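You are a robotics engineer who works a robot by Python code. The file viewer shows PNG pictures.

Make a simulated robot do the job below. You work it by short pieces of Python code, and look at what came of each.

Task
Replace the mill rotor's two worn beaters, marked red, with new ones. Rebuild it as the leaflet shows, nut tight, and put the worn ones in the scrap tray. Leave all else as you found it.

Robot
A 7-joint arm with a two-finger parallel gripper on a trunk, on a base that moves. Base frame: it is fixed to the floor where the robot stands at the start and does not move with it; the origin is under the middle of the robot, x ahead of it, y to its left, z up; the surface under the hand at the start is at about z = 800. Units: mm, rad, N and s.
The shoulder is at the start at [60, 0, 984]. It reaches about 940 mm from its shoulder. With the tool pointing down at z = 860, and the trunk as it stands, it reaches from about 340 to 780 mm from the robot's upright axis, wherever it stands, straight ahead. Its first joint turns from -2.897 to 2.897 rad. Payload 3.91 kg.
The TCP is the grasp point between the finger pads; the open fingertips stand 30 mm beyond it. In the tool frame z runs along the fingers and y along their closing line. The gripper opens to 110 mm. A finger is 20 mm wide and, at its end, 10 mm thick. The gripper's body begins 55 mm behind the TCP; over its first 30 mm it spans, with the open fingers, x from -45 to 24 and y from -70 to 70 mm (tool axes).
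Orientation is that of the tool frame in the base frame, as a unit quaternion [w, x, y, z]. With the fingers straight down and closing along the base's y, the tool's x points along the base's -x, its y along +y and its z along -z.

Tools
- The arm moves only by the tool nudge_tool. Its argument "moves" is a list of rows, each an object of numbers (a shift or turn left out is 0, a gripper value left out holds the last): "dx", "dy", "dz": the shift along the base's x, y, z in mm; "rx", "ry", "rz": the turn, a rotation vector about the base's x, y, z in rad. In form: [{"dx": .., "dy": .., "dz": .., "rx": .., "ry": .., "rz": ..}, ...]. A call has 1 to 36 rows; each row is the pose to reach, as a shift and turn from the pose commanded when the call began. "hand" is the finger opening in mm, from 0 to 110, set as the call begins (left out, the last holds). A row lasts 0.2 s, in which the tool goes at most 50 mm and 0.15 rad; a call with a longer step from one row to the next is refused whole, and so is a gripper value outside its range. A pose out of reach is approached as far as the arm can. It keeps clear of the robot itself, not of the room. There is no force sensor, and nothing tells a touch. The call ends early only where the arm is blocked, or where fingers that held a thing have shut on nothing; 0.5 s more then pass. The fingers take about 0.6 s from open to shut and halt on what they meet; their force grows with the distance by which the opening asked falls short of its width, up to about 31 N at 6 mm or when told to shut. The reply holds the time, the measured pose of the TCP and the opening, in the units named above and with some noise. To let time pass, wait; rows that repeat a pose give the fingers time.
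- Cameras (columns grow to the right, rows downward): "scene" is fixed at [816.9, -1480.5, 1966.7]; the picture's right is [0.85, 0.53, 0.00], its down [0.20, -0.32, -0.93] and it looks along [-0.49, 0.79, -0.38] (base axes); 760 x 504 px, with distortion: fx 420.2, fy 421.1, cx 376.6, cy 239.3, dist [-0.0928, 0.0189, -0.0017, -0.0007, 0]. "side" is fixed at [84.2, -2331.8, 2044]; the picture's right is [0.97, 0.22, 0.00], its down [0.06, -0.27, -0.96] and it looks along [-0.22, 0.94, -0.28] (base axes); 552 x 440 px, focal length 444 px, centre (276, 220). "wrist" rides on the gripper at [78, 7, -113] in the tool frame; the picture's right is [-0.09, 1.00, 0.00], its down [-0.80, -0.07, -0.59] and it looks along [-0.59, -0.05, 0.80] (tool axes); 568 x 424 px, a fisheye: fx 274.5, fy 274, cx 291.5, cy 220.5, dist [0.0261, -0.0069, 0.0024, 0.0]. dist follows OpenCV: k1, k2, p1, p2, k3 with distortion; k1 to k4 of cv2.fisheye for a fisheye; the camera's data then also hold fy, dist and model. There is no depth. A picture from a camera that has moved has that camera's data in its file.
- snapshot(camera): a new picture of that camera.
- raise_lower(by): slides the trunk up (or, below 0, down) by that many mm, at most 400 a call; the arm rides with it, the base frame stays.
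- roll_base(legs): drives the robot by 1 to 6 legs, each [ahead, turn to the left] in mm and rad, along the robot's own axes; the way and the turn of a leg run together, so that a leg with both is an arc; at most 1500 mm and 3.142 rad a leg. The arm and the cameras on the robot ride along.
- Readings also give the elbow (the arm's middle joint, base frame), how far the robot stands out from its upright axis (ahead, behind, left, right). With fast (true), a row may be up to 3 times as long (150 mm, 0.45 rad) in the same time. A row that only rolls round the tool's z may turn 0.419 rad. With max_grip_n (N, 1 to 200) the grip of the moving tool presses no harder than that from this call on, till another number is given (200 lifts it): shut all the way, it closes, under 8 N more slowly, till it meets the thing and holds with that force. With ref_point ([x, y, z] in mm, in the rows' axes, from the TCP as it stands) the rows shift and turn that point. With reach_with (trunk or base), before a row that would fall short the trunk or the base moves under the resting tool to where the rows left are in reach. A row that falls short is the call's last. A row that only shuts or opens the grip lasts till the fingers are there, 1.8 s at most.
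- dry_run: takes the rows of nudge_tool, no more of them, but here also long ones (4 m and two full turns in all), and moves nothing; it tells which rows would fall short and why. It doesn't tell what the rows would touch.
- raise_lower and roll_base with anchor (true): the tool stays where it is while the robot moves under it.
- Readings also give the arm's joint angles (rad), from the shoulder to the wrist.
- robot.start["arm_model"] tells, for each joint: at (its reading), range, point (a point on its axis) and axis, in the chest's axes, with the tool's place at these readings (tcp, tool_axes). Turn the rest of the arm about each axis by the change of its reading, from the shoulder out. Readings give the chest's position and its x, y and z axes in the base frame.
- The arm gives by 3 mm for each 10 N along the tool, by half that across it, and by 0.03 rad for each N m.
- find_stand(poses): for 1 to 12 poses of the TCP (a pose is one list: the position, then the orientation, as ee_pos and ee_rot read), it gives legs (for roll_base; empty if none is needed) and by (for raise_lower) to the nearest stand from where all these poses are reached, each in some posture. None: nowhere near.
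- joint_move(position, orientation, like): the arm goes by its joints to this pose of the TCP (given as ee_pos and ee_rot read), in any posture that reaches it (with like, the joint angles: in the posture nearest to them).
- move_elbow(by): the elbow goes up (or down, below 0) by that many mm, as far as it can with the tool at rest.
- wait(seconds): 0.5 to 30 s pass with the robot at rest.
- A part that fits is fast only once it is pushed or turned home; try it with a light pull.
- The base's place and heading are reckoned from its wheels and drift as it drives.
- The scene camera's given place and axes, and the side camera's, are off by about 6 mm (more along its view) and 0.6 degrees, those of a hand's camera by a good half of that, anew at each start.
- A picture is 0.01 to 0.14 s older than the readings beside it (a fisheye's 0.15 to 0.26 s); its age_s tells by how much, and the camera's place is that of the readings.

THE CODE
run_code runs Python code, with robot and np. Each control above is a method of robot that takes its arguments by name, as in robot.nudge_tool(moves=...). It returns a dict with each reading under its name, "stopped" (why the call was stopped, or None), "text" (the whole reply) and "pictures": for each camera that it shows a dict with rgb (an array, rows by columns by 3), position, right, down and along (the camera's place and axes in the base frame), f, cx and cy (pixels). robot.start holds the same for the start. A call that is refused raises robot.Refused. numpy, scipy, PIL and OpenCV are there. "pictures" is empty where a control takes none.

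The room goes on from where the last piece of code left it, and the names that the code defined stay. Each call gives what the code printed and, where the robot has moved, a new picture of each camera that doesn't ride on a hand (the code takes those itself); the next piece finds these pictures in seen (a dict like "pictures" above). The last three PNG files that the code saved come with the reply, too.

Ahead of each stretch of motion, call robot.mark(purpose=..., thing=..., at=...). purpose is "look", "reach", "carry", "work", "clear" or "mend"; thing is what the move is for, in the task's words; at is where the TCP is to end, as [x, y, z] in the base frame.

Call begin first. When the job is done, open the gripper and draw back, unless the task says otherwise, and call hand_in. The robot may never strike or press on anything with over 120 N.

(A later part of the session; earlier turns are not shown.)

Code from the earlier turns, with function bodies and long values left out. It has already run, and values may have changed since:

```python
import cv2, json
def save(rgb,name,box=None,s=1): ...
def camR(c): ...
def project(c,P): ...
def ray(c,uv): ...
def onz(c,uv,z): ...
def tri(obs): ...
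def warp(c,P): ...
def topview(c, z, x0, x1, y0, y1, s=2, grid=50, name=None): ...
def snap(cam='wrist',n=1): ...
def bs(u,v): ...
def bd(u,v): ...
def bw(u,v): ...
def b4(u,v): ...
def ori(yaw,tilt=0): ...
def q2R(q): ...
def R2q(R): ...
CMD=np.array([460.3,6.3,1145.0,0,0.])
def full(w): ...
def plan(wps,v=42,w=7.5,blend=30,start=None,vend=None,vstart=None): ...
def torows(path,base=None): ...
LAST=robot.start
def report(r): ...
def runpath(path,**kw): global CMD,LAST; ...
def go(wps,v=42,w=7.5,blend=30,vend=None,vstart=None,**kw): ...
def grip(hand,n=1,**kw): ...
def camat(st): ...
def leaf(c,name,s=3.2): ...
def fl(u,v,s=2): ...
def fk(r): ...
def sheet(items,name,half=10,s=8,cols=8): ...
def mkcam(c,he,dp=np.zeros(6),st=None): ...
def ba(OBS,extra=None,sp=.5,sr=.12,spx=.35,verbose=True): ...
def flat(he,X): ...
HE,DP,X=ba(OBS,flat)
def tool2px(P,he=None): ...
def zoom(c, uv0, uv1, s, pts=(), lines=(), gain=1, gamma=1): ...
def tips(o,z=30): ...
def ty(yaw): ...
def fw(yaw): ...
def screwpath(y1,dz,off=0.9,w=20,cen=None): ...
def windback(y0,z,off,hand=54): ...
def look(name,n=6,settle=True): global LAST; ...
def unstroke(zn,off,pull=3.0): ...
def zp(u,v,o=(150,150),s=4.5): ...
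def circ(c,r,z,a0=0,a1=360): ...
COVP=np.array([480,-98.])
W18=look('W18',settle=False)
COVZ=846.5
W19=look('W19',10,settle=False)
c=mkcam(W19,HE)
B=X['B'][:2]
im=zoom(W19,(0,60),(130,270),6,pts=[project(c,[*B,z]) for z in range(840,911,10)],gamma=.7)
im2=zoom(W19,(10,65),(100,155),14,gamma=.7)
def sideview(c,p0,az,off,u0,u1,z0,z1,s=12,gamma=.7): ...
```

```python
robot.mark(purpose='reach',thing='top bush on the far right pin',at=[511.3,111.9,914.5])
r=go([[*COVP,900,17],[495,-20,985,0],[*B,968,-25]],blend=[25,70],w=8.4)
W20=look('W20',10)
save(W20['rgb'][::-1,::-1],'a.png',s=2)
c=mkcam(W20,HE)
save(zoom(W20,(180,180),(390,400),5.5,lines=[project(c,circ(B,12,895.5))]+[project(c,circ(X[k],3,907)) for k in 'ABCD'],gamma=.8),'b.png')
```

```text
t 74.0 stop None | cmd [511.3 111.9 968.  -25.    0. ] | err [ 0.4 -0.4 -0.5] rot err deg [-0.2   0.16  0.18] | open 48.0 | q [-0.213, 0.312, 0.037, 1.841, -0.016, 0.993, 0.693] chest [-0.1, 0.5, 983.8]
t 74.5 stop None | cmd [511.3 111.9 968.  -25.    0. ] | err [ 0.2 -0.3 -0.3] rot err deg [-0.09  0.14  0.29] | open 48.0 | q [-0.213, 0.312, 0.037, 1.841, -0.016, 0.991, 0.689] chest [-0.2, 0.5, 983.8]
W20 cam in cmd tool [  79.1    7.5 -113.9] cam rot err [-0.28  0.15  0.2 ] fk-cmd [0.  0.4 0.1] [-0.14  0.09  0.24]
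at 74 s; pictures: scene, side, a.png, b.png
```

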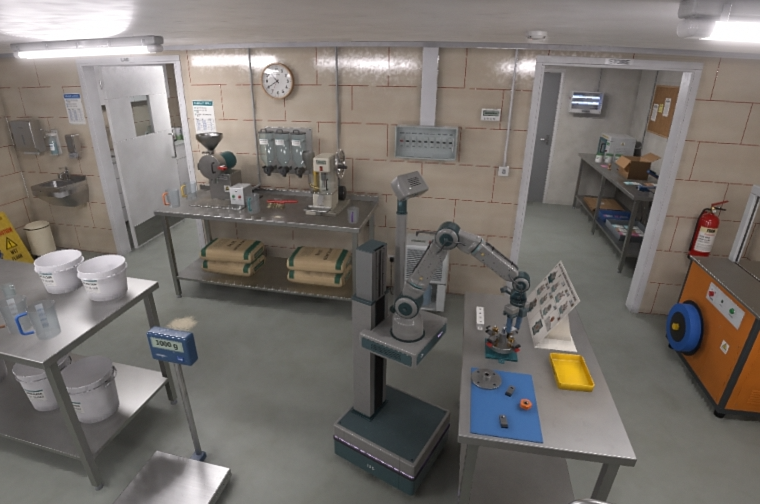

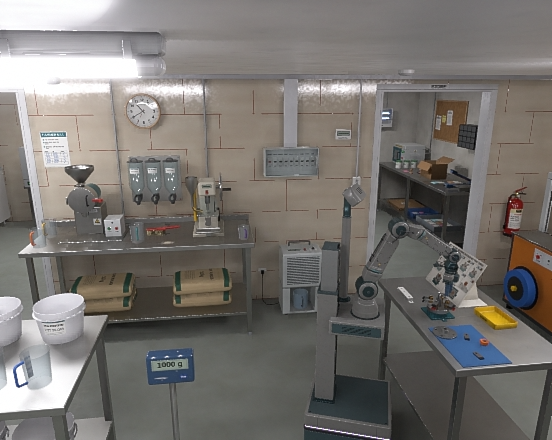

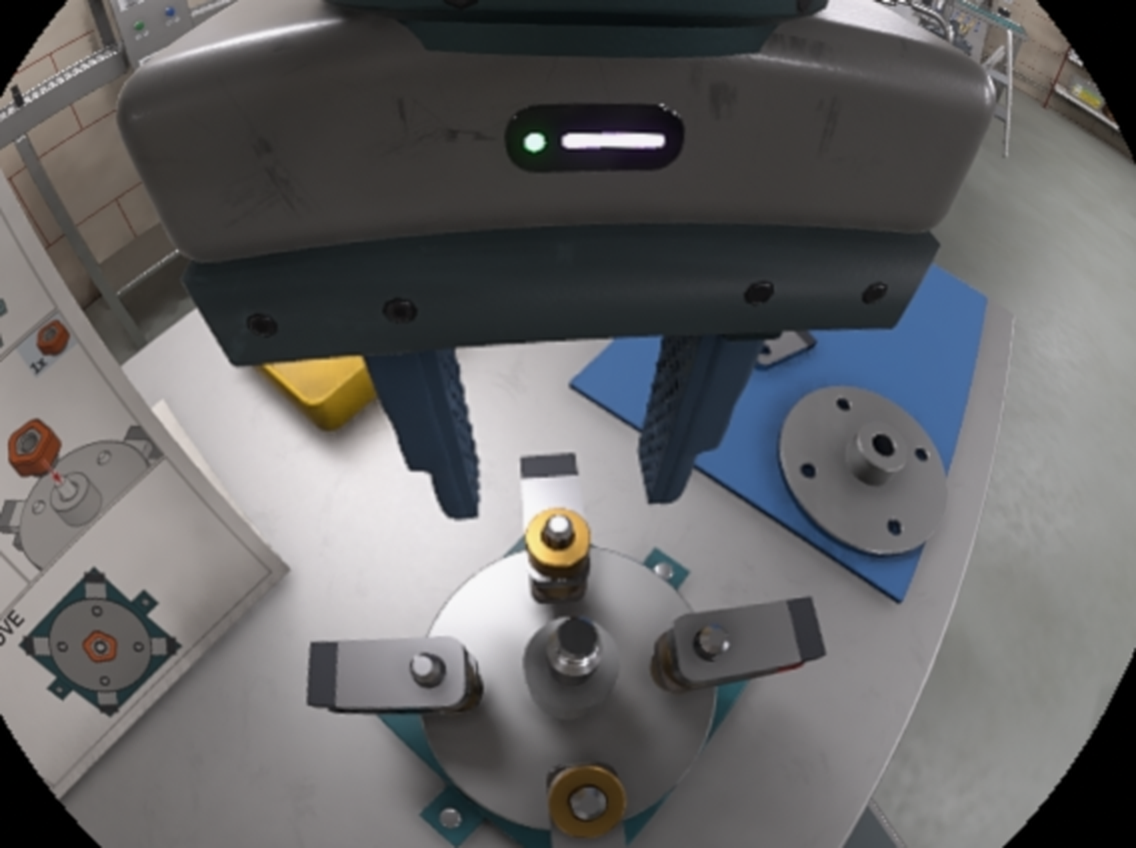

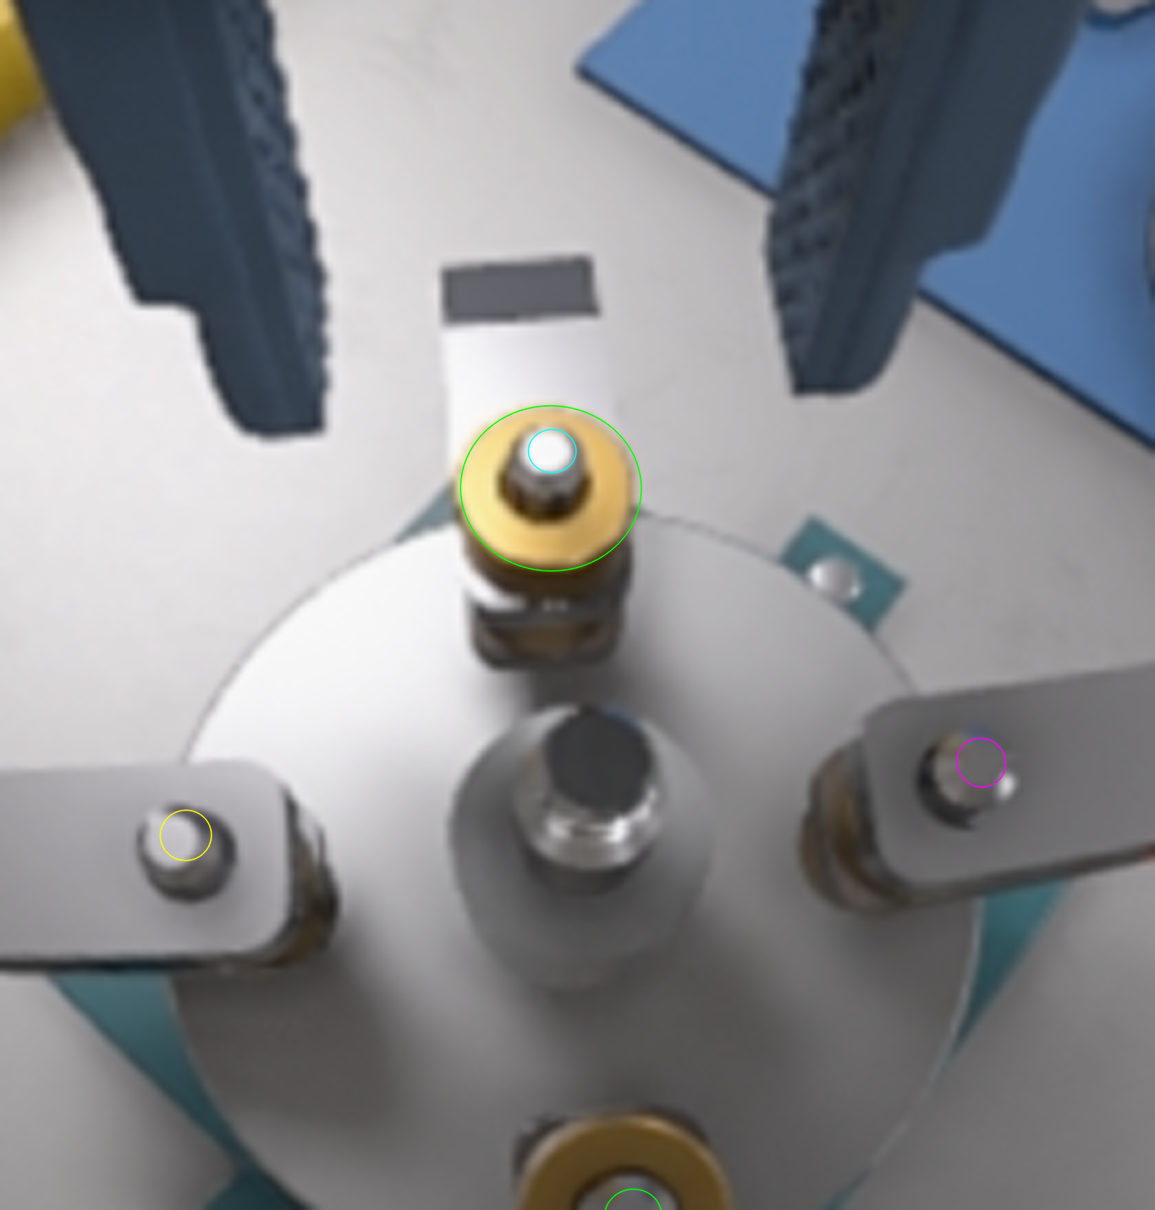

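```python
B=np.array([511.3,112.0]); A=np.array([449.9,89.6])
def plan2(wps,caps,v=42,w=8.4,blend=30,start=None,v0=.25,v1=.12):
    """like plan, with speed caps: caps(state)->max mm per row"""
    st=np.array(CMD if start is None else start,float)
    pts=[st]+[full(x) for x in wps]; bl=blend if hasattr(blend,'__len__') else [blend]*(len(pts)-2)
    dense=[pts[0]]
    def line(b):
        a=dense[-1]
        for t in np.linspace(0,1,81)[1:]: dense.append(a+(b-a)*t)
    for i in range(1,len(pts)-1):
        a,b,c=pts[i-1:i+2]; la=np.linalg.norm((a-b)[:3]); lc=np.linalg.norm((c-b)[:3])
        bi,bo=bl[i-1] if hasattr(bl[i-1],'__len__') else (bl[i-1],)*2
        fa=min(bi/max(la,1e-6),.5 if i>1 else .95); fc=min(bo/max(lc,1e-6),.5 if i<len(pts)-2 else .95)
        p=b+(a-b)*fa; q=b+(c-b)*fc; line(p)
        for t in np.linspace(0,1,41)[1:]: dense.append((1-t)**2*p+2*t*(1-t)*b+t*t*q)
    line(pts[-1]); dense=np.array(dense); d=np.diff(dense,axis=0)
    ds=np.maximum(np.linalg.norm(d[:,:3],axis=1)/v,np.hypot(d[:,3],d[:,4])/w)+1e-9
    sp=np.array([min(1,caps(p)/v) for p in dense]); sp[0]=min(sp[0],v0); sp[-1]=min(sp[-1],v1)
    for i in range(1,len(sp)): sp[i]=min(sp[i],np.sqrt(sp[i-1]**2+.7*ds[i-1]))
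    for i in range(len(sp)-2,-1,-1): sp[i]=min(sp[i],np.sqrt(sp[i+1]**2+.5*ds[i]))
    t=np.r_[0,np.cumsum(ds/((sp[1:]+sp[:-1])/2))]; n=max(1,int(np.ceil(t[-1])))
    ts=np.linspace(0,t[-1],n+1)[1:]
    return np.stack([np.interp(ts,t,dense[:,k]) for k in range(5)],1)
def pincap(p):
    return 14 if (min(np.linalg.norm(p[:2]-A),np.linalg.norm(p[:2]-B))<20 and p[2]<948) else 42
def off_pin_to(xy,z,yaw=None,zc=975,zc2=None):
    yaw=CMD[3] if yaw is None else yaw
    p=plan2([[CMD[0],CMD[1],zc,CMD[3]],[*xy,zc-15 if zc2 is None else zc2,yaw],[*xy,z,yaw]],pincap,blend=[(zc-950,35),(60,80)],v0=.15,v1=.08)
    return runpath(p)
PARK={}
r=go([[*B,914.5,-25]],v=22,hand=40); grip(0)
G_B4=look('G_B4',settle=False)
assert 20<LAST['opening']<26
PARK['B4']=np.array([612,0.])
robot.mark(purpose='carry',thing='top bush of the far right pin',at=[612,0,837])
off_pin_to(PARK['B4'],836.5)
P_B4=look('P_B4',settle=False)
save(np.hstack([zoom(G_B4,(210,170),(350,330),5,gamma=.8),zoom(P_B4,(210,170),(350,330),5,gamma=.8)]),'a.png')
```

```text
t 75.8 stop None | cmd [511.3 112.  914.5 -25.    0. ] | err [ 0.5 -0.5  0.9] rot err deg [-0.09  0.14  0.29] | open 39.6 | q [-0.216, 0.384, 0.033, 1.904, -0.019, 0.857, 0.693] chest [-0.2, 0.5, 983.8]
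t 76.4 stop None | cmd [511.3 112.  914.5 -25.    0. ] | err [0.7 0.5 0.3] rot err deg [ 0.17 -0.27  0.18] | open 22.8 | q [-0.213, 0.38, 0.035, 1.911, -0.016, 0.845, 0.689] chest [-0.1, 0.5, 983.8]
G_B4 cam in cmd tool [  79.6    7.4 -112.2] cam rot err [-0.   -0.13  0.19] fk-cmd [ 0.2 -0.   0.8] [ 0.14 -0.31  0.18]
t 79.3 stop None | cmd [612.    0.  836.5 -25.    0. ] | err [ 1.5 -1.5  2. ] rot err deg [-0.02 -0.11 -0.07] | open 22.8 | q [0.007, 0.686, 0.007, 1.634, -0.005, 0.82, 0.436] chest [-0.2, 0.4, 983.9]
P_B4 cam in cmd tool [  77.8    6.3 -115.5] cam rot err [-0.15 -0.    0.09] fk-cmd [ 0.  -0.6  1.9] [ 0.05 -0.09  0.11]
at 79 s; pictures: scene, side, a.png
```

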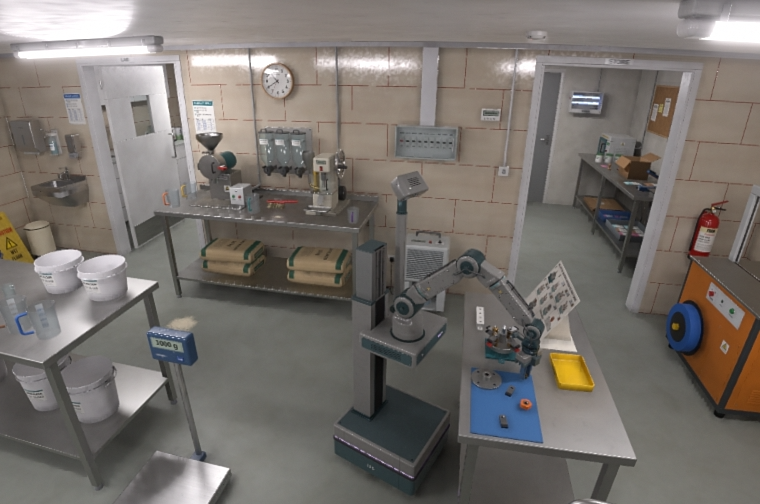

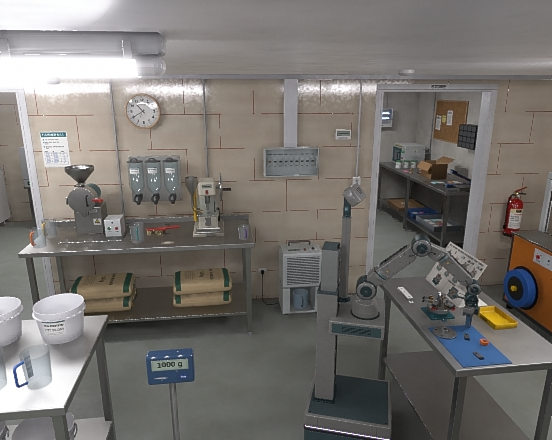

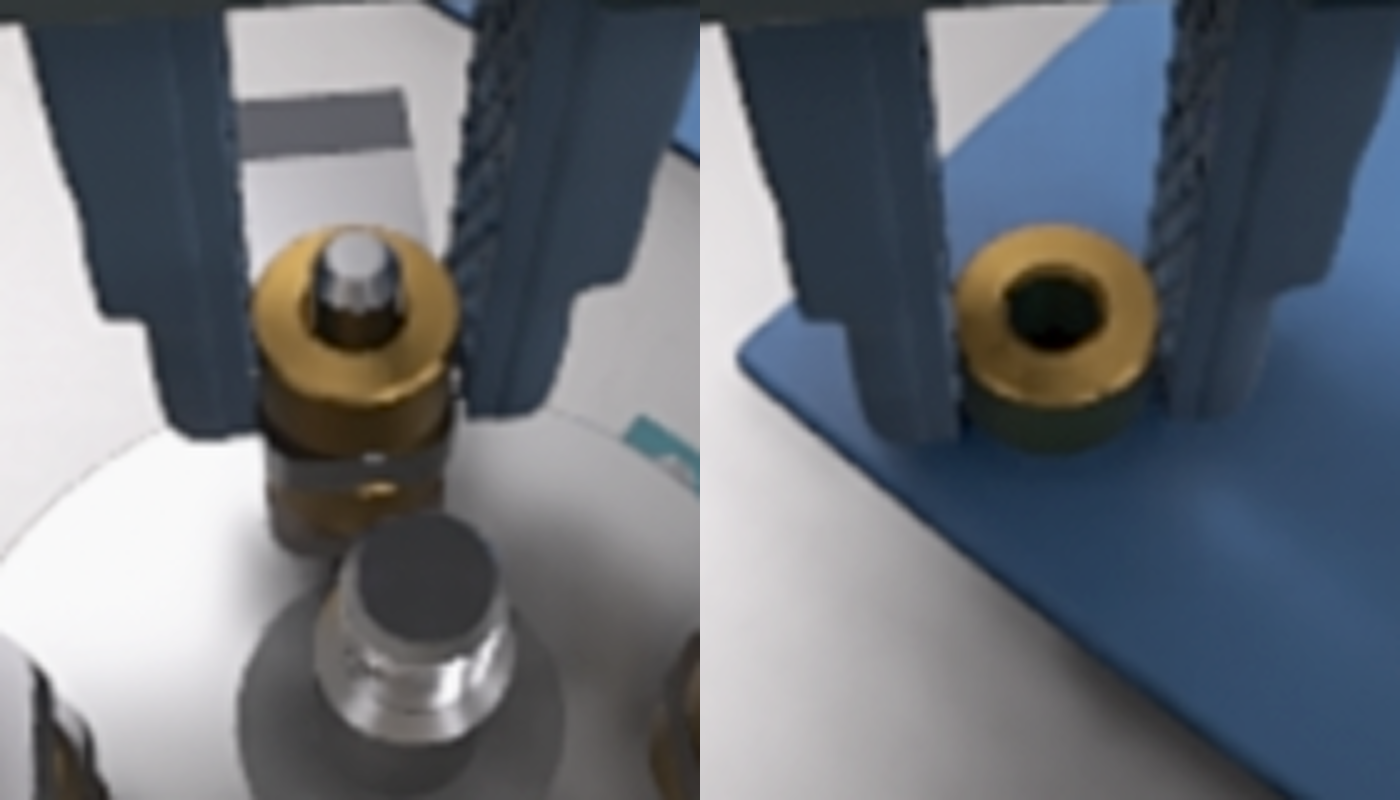

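```python
robot.mark(purpose='clear',thing='top bush of the far right pin',at=[612,0,838.5])
runpath([full([*PARK['B4'],838.5,-25])]*2,hand=38)
def tcirc(x,y,r,z,a0=0,a1=360): return tool2px(circ((x,y),r,z,a0,a1))
im=zoom(P_B4,(235,200),(330,275),11,lines=[tcirc(0,0,12,19),tcirc(0,0,12,33,-90,90)]+tips(22.8),gamma=.6)
save(im,'a.png')
c=mkcam(W20,HE)
def localview(c,p0,az,z,u0=-20,u1=50,hw=25,s=12,gamma=.8,step=5):
    # top view, up = direction az, left = +ty(az)
    us=u1-(np.arange(int((u1-u0)*s))+.5)/s; vs=hw-(np.arange(int(2*hw*s))+.5)/s
    U,V=np.meshgrid(us,vs,indexing='ij'); d=fw(az); e=ty(az)
    im=warp(c,np.stack([p0[0]+U*d[0]+V*e[0],p0[1]+U*d[1]+V*e[1],np.full_like(U,z)],-1)); im=(255*(im/255.)**gamma).astype(np.uint8).copy()
    for u in range(int(np.ceil(u0/step)*step),u1,step):
        r=int((u1-u)*s); cv2.putText(im,str(u),(2,r-2),0,.4,(255,255,0),1)
        for v in range(-int(hw/step)*step,hw,step): cv2.drawMarker(im,(int((hw-v)*s),r),(0,255,0) if (u and v) else (255,0,255),cv2.MARKER_CROSS,5,1)
    return im
save(localview(c,B,-25,881.5),'b.png')
```

```text
t 79.8 stop None | cmd [612.    0.  838.5 -25.    0. ] | err [ 1.3 -1.   0.4] rot err deg [-0.05 -0.22 -0.07] | open 37.4 | q [0.005, 0.684, 0.005, 1.635, -0.005, 0.819, 0.438] chest [-0.2, 0.4, 983.8]
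at 80 s; pictures: scene, side, a.png, b.png
```

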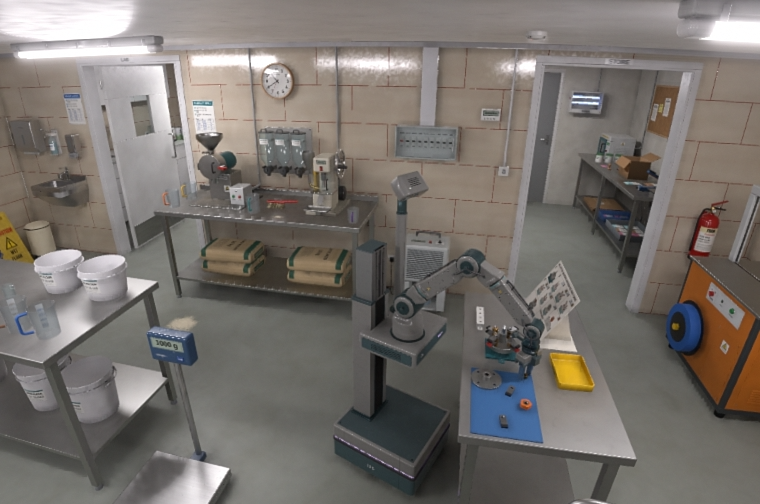

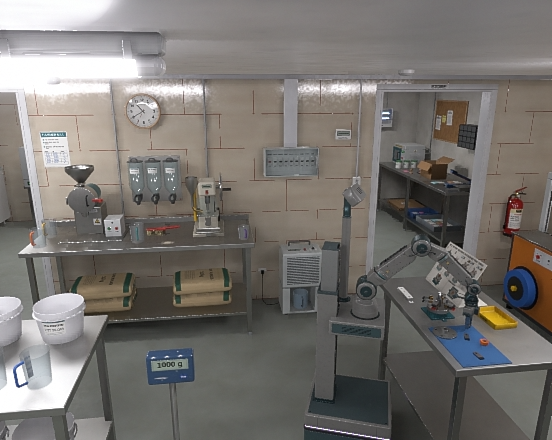

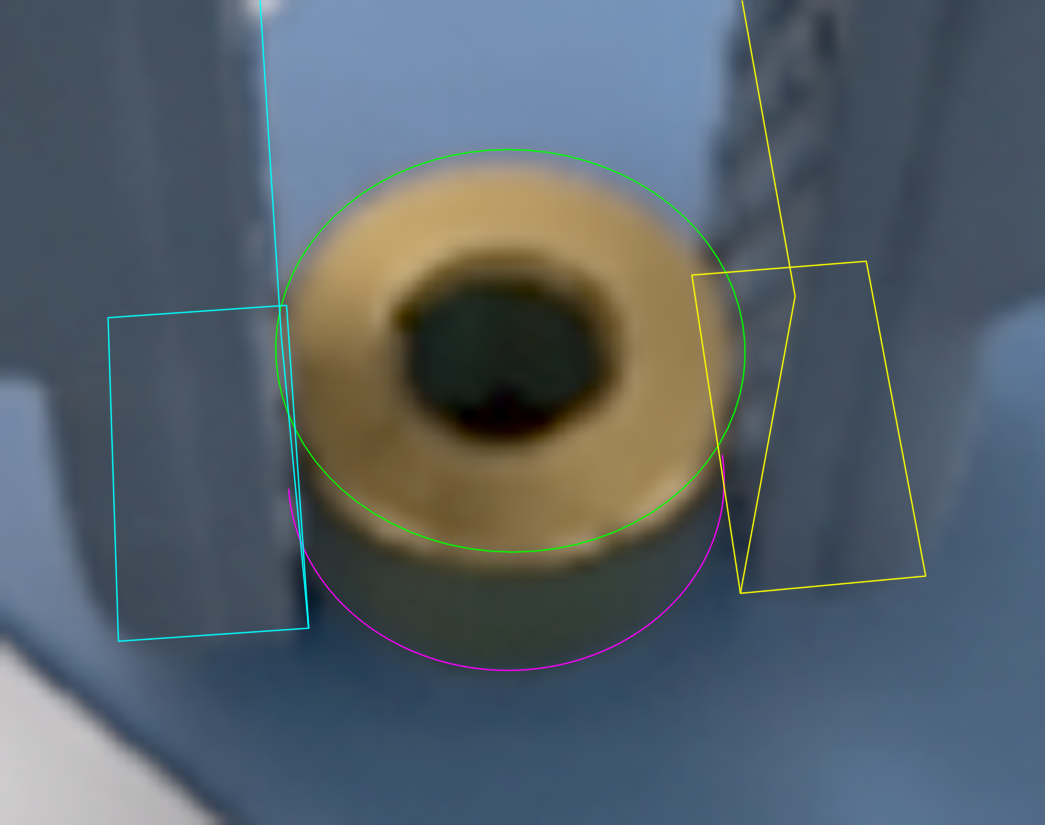

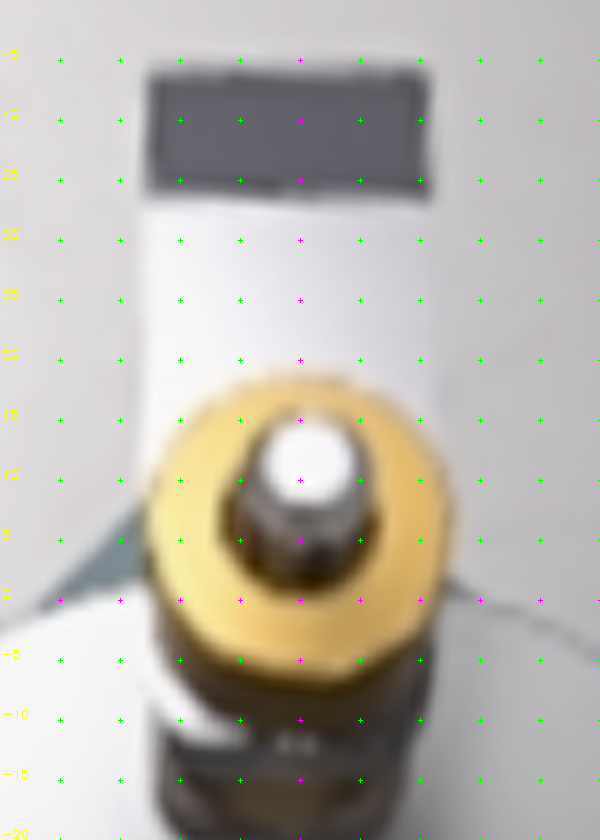

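```python
def to_pin_grip(pin,yaw,off,z,hand=38,zc=965,up=None):
    xy=pin+off*fw(yaw)
    p=plan2([[CMD[0],CMD[1],zc-20 if up is None else up,CMD[3]],[*xy,zc+10,yaw],[*xy,z,yaw]],lambda p:42,blend=[(75,60),(40,30)],v1=.1)
    return runpath(p,hand=hand)
BO=17
robot.mark(purpose='reach',thing='sound beater on the far right pin',at=[*map(float,B+BO*fw(-25)),904.6])
to_pin_grip(B,-25,BO,904.6); grip(0)
G_B3=look('G_B3',settle=False)
def tbeater(off,z,y=0): # outline in tool frame, hole at tool x=off
    return tool2px([[off+12,y+12,z],[off+12,y-12,z],[off-44,y-12,z],[off-44,y+12,z],[off+12,y+12,z]])
save(zoom(G_B3,(215,170),(350,320),7,lines=[tcirc(BO,0,6,23.5),tbeater(BO,23.5)],gamma=.8),'a.png')
```

```text
code31:22: RuntimeWarning: divide by zero encountered in divide
  t=np.r_[0,np.cumsum(ds/((sp[1:]+sp[:-1])/2))]; n=max(1,int(np.ceil(t[-1])))
Traceback (most recent call last):
  File "code33", line 8, in <module>
    to_pin_grip(B,-25,BO,904.6); grip(0)
    ~~~~~~~~~~~^^^^^^^^^^^^^^^^
  File "code33", line 4, in to_pin_grip
    p=plan2([[CMD[0],CMD[1],zc-20 if up is None else up,CMD[3]],[*xy,zc+10,yaw],[*xy,z,yaw]],lambda p:42,blend=[(75,60),(40,30)],v1=.1)
  File "code31", line 22, in plan2
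    t=np.r_[0,np.cumsum(ds/((sp[1:]+sp[:-1])/2))]; n=max(1,int(np.ceil(t[-1])))
                                                           ~~~^^^^^^^^^^^^^^^^
OverflowError: cannot convert float infinity to integer
at 80 s; pictures: none, as the robot has not moved
```

```python
_plan2=plan2
def plan2(wps,caps=None,v=42,**kw):
    cp=(lambda p:v*.999) if caps is None else (lambda p:min(caps(p),v*.999))
    return _plan2(wps,cp,v=v,**kw)
to_pin_grip(B,-25,BO,904.6); grip(0)
G_B3=look('G_B3',settle=False)
def tbeater(off,z,y=0): # outline in tool frame, hole at tool x=off
    return tool2px([[off+12,y+12,z],[off+12,y-12,z],[off-44,y-12,z],[off-44,y+12,z],[off+12,y+12,z]])
save(zoom(G_B3,(215,170),(350,320),7,lines=[tcirc(BO,0,6,23.5),tbeater(BO,23.5)],gamma=.8),'a.png')
```

```text
t 82.2 stop None | cmd [526.7 104.8 904.6 -25.    0. ] | err [ 1.3 -1.   0.7] rot err deg [-0.02 -0.11 -0.07] | open 37.4 | q [-0.19, 0.426, 0.037, 1.871, -0.021, 0.841, 0.672] chest [-0.1, 0.5, 983.8]
t 82.8 stop None | cmd [526.7 104.8 904.6 -25.    0. ] | err [ 1.4 -0.8  1.2] rot err deg [-0.05 -0.22 -0.07] | open 23.2 | q [-0.19, 0.426, 0.037, 1.871, -0.021, 0.843, 0.672] chest [-0.1, 0.5, 983.8]
G_B3 cam in cmd tool [  78.2    5.6 -112.9] cam rot err [-0.13 -0.13  0.15] fk-cmd [ 0.2 -0.2  0.6] [ 0.   -0.11  0.1 ]
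at 83 s; pictures: scene, side, a.png
```

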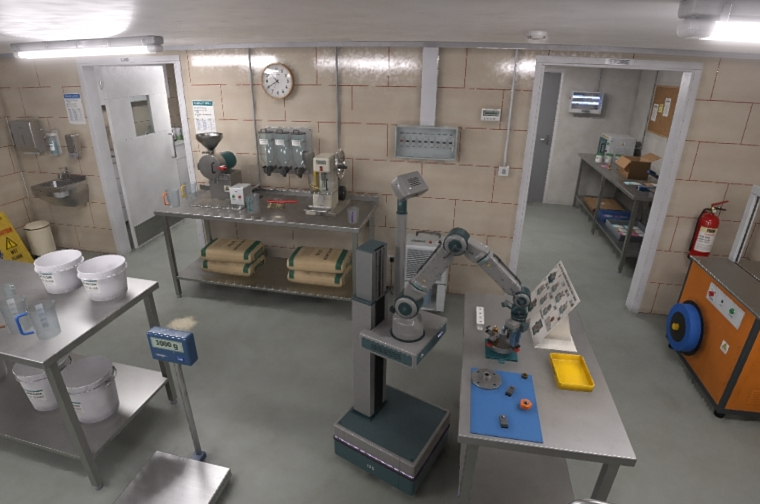

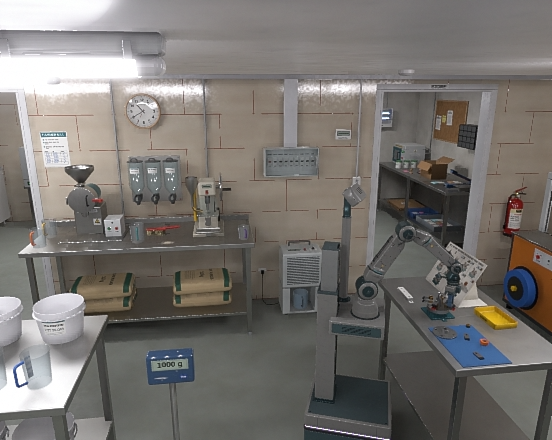

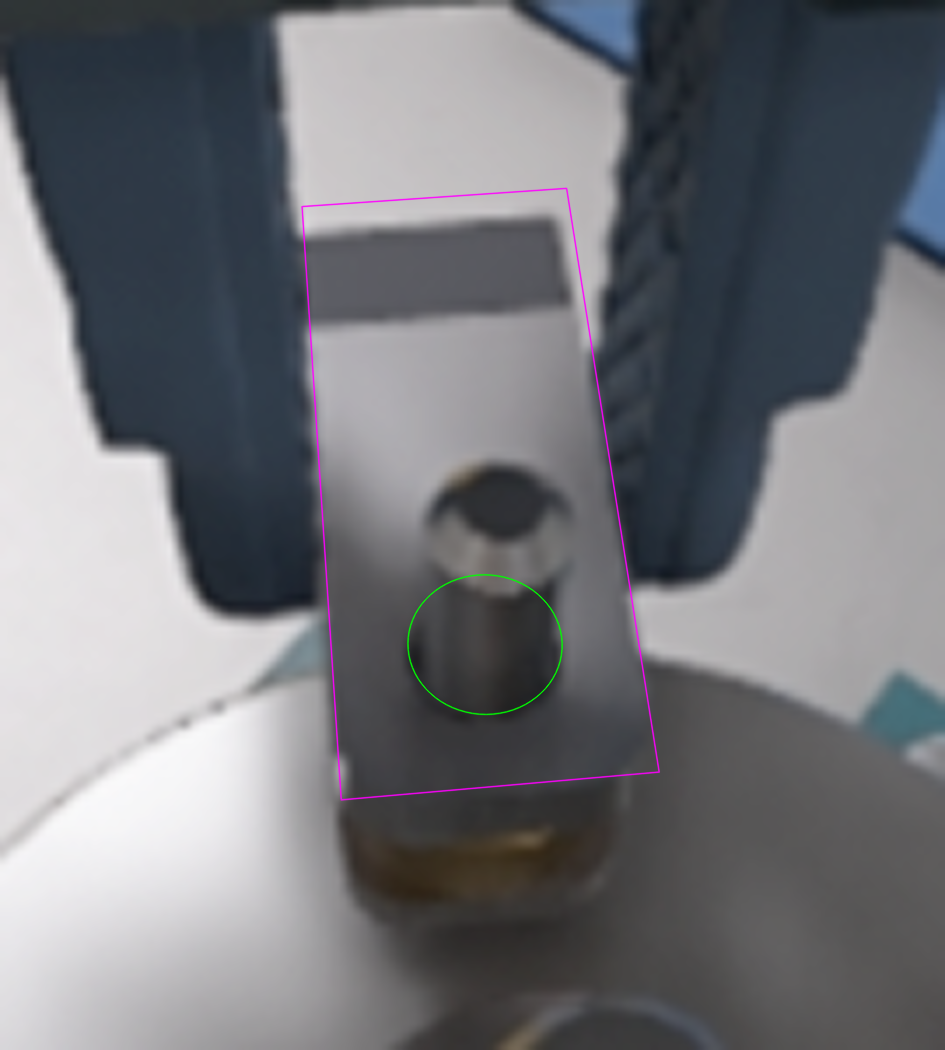

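```python
PARK['B3']=np.array([628,-58.])
robot.mark(purpose='carry',thing='sound beater of the far right pin',at=[628,-58,836])
off_pin_to(PARK['B3'],835.8)
P_B3=look('P_B3',settle=False)
save(zoom(P_B3,(215,170),(350,320),7,lines=[tcirc(BO,0,6,23.5),tbeater(BO,23.5)],gamma=.8),'a.png')
def fixed(name='f.png'):
    S=snap('scene',4); D=snap('side',4)
    a=cv2.resize(S['rgb'][305:370,474:534],None,fx=10,fy=10,interpolation=cv2.INTER_CUBIC); b=cv2.resize(D['rgb'][268:333,410:470],None,fx=10,fy=10,interpolation=cv2.INTER_CUBIC)
    save(np.hstack([a,b]),name)
fixed()
```

```text
t 85.7 stop None | cmd [628.  -58.  835.8 -25.    0. ] | err [-0.6 -0.5  3.6] rot err deg [ 0.01 -0.47  0.04] | open 23.2 | q [0.087, 0.726, -0.024, 1.553, 0.023, 0.855, 0.314] chest [-0.6, 0.7, 983.5]
P_B3 cam in cmd tool [  77.9    6.5 -116.2] cam rot err [-0.12 -0.4   0.16] fk-cmd [ 1.  -0.1  3.6] [ 0.03 -0.52  0.13]
at 86 s; pictures: scene, side, a.png, f.png
```

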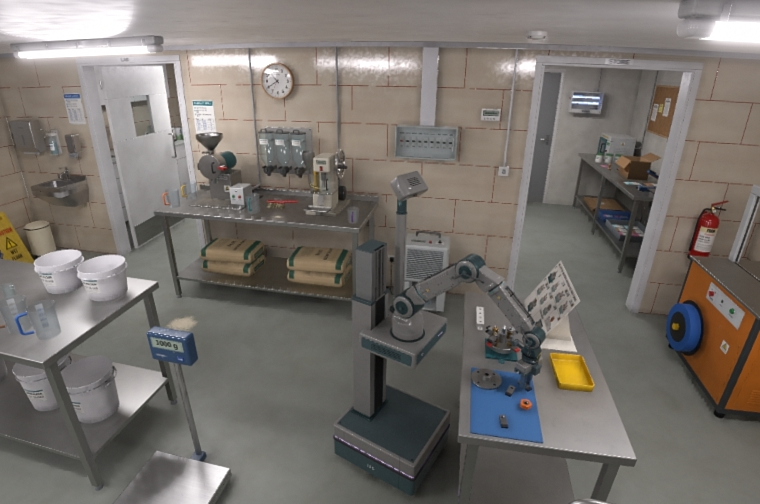

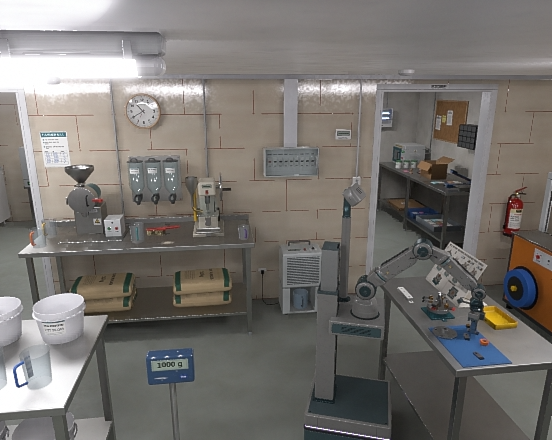

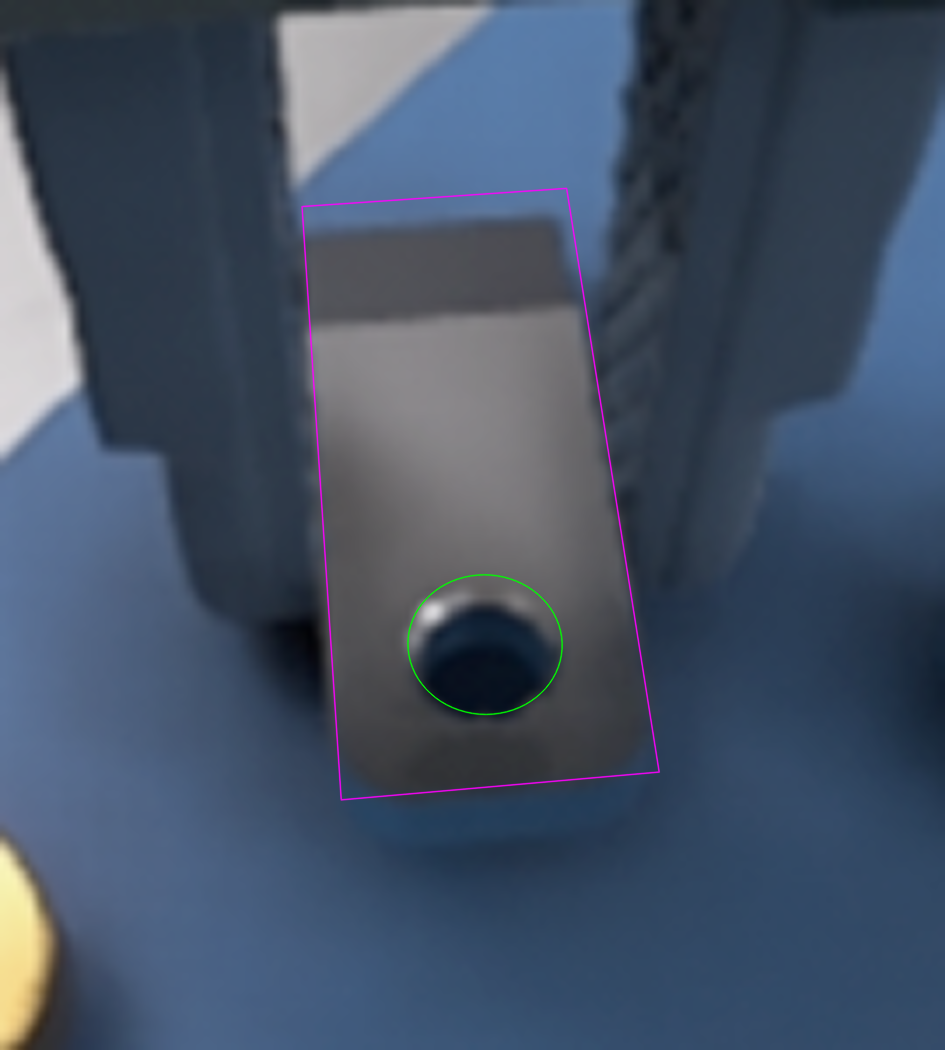

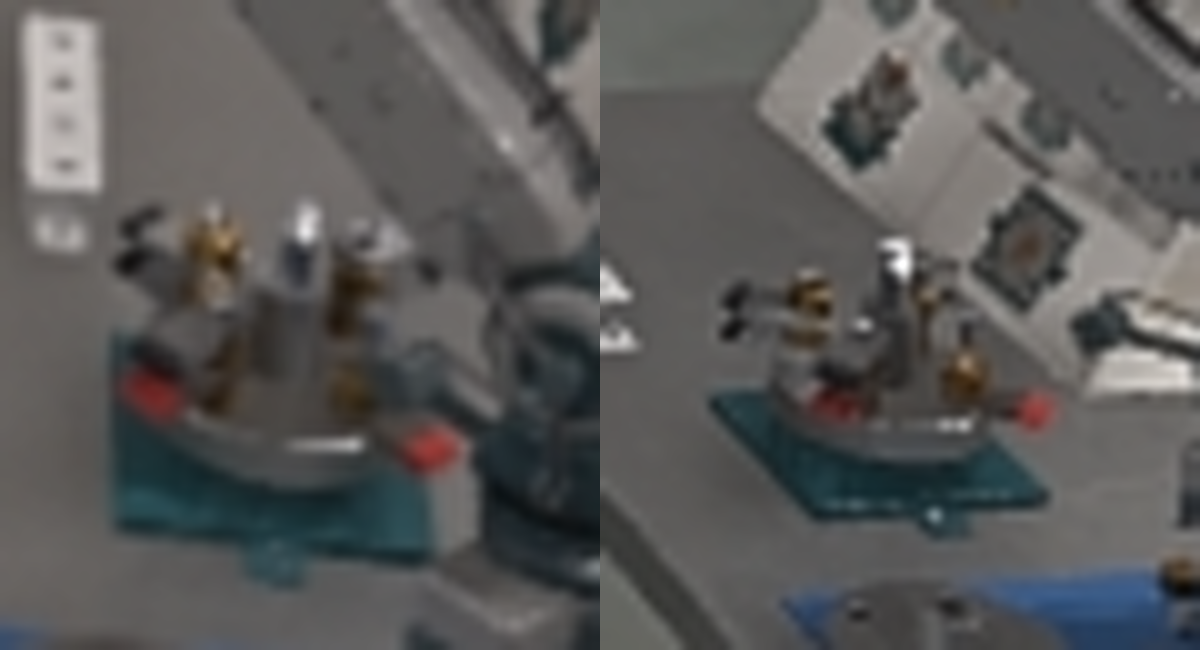

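```python
robot.mark(purpose='clear',thing='sound beater of the far right pin',at=[628,-58,838])
runpath([full([*PARK['B3'],838,-25])]*2,hand=38)
R_B3=look('R_B3',settle=False)
robot.mark(purpose='reach',thing='lower bush on the far right pin',at=[*map(float,B),892.5])
to_pin_grip(B,-25,0,892.5); grip(0)
G_B2=look('G_B2',settle=False)
save(np.hstack([zoom(R_B3,(210,170),(350,330),5,gamma=.8,lines=[tcirc(BO,0,6,24.5),tbeater(BO,24.5)]),zoom(G_B2,(210,170),(350,330),5,gamma=.8,lines=[tcirc(0,0,12,19)])]),'a.png')
```

```text
t 86.3 stop None | cmd [628. -58. 838. -25.   0.] | err [ 0.2 -0.8 -1. ] rot err deg [0.02 0.11 0.04] | open 38.0 | q [0.087, 0.731, -0.024, 1.546, 0.023, 0.866, 0.314] chest [-0.6, -0.3, 983.8]
R_B3 cam in cmd tool [  76.8    7.3 -112.5] cam rot err [-0.1   0.24  0.16] fk-cmd [ 0.7 -1.1  0.4] [0.09 0.04 0.13]
t 89.1 stop None | cmd [511.3 112.  892.5 -25.    0. ] | err [-0.5 -1.2  0.2] rot err deg [0.02 0.11 0.04] | open 38.0 | q [-0.22, 0.415, 0.024, 1.932, -0.012, 0.796, 0.686] chest [-0.5, -0.3, 983.9]
t 89.7 stop None | cmd [511.3 112.  892.5 -25.    0. ] | err [-0.8 -1.3 -0.1] rot err deg [0.02 0.11 0.04] | open 22.3 | q [-0.22, 0.417, 0.024, 1.929, -0.012, 0.796, 0.686] chest [-0.5, -0.3, 983.9]
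G_B2 cam in cmd tool [  77.8    6.6 -112.5] cam rot err [-0.01  0.1   0.08] fk-cmd [-0.4 -1.9  0.7] [0.06 0.03 0.03]
at 90 s; pictures: scene, side, a.png
```

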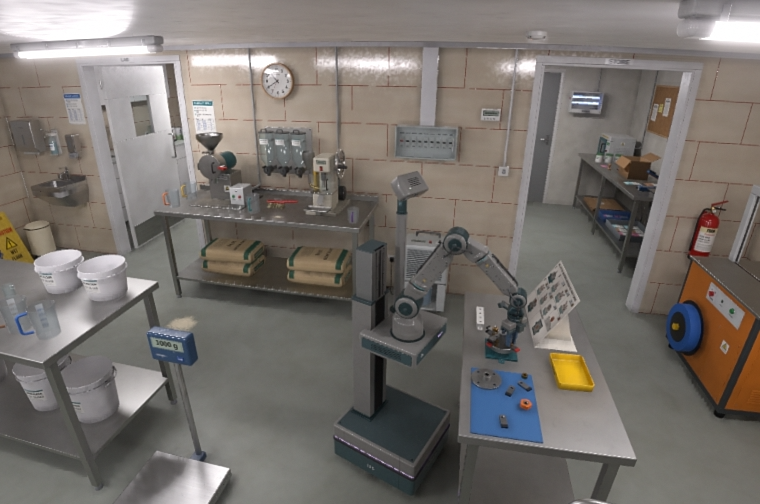

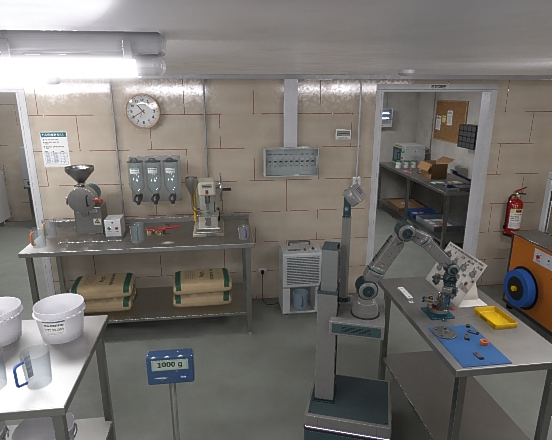

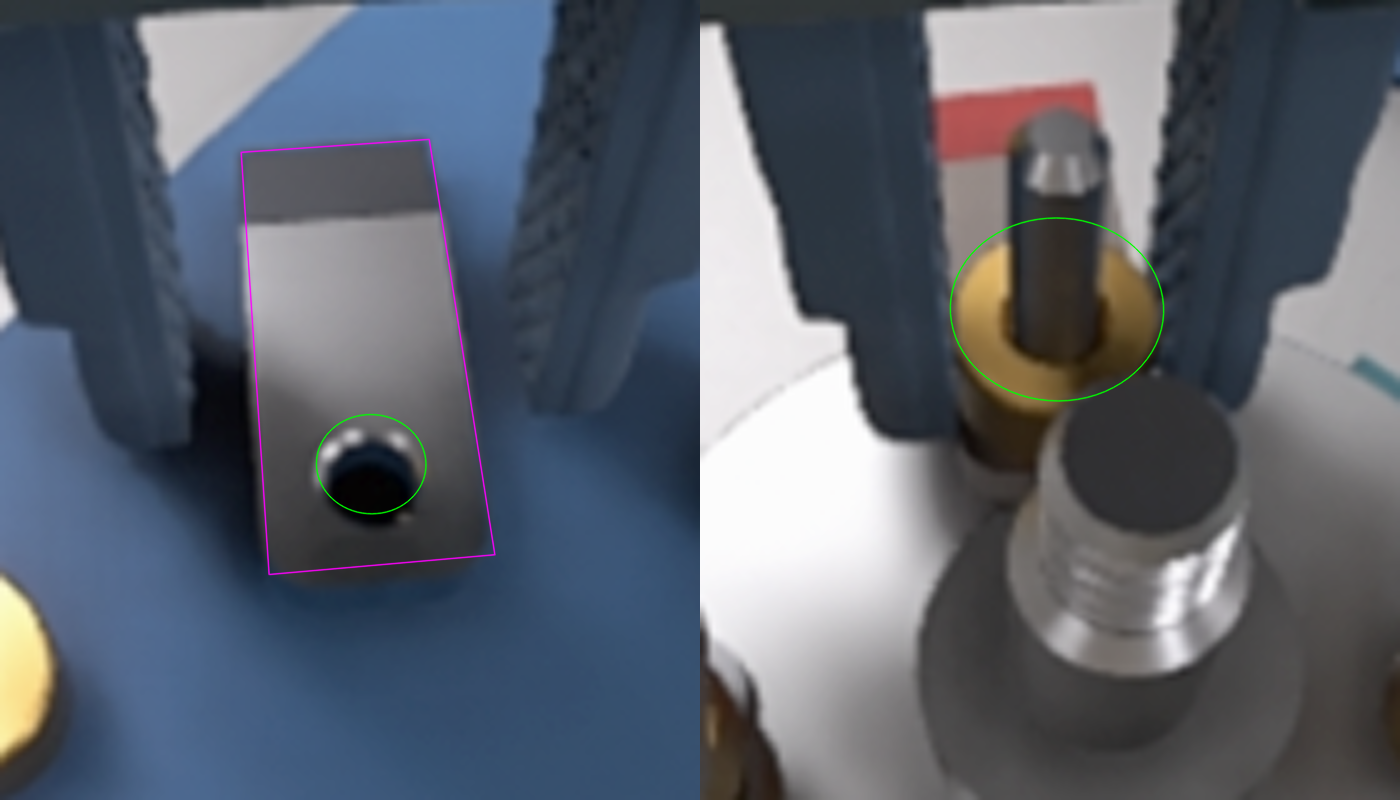

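```python
PARK['B2']=np.array([557,-26.])
robot.mark(purpose='carry',thing='lower bush of the far right pin',at=[557,-26,838])
off_pin_to(PARK['B2'],837.3)
P_B2=look('P_B2',settle=False)
save(zoom(P_B2,(210,170),(350,330),5,gamma=.8,lines=[tcirc(0,0,12,19)]),'a.png'); save(P_B2['rgb'][::-1,::-1],'b.png',s=2)
fixed()
```

```text
t 92.6 stop None | cmd [557.  -26.  837.3 -25.    0. ] | err [-0.2 -2.7  0.1] rot err deg [0.02 0.11 0.04] | open 22.3 | q [0.045, 0.578, -0.014, 1.845, 0.012, 0.721, 0.368] chest [-0.5, -0.3, 984.0]
P_B2 cam in cmd tool [  77.1    5.  -114.5] cam rot err [-0.09  0.1   0.1 ] fk-cmd [-0.7 -2.1  1. ] [0.02 0.12 0.14]
at 93 s; pictures: scene, side, a.png, b.png, f.png
```

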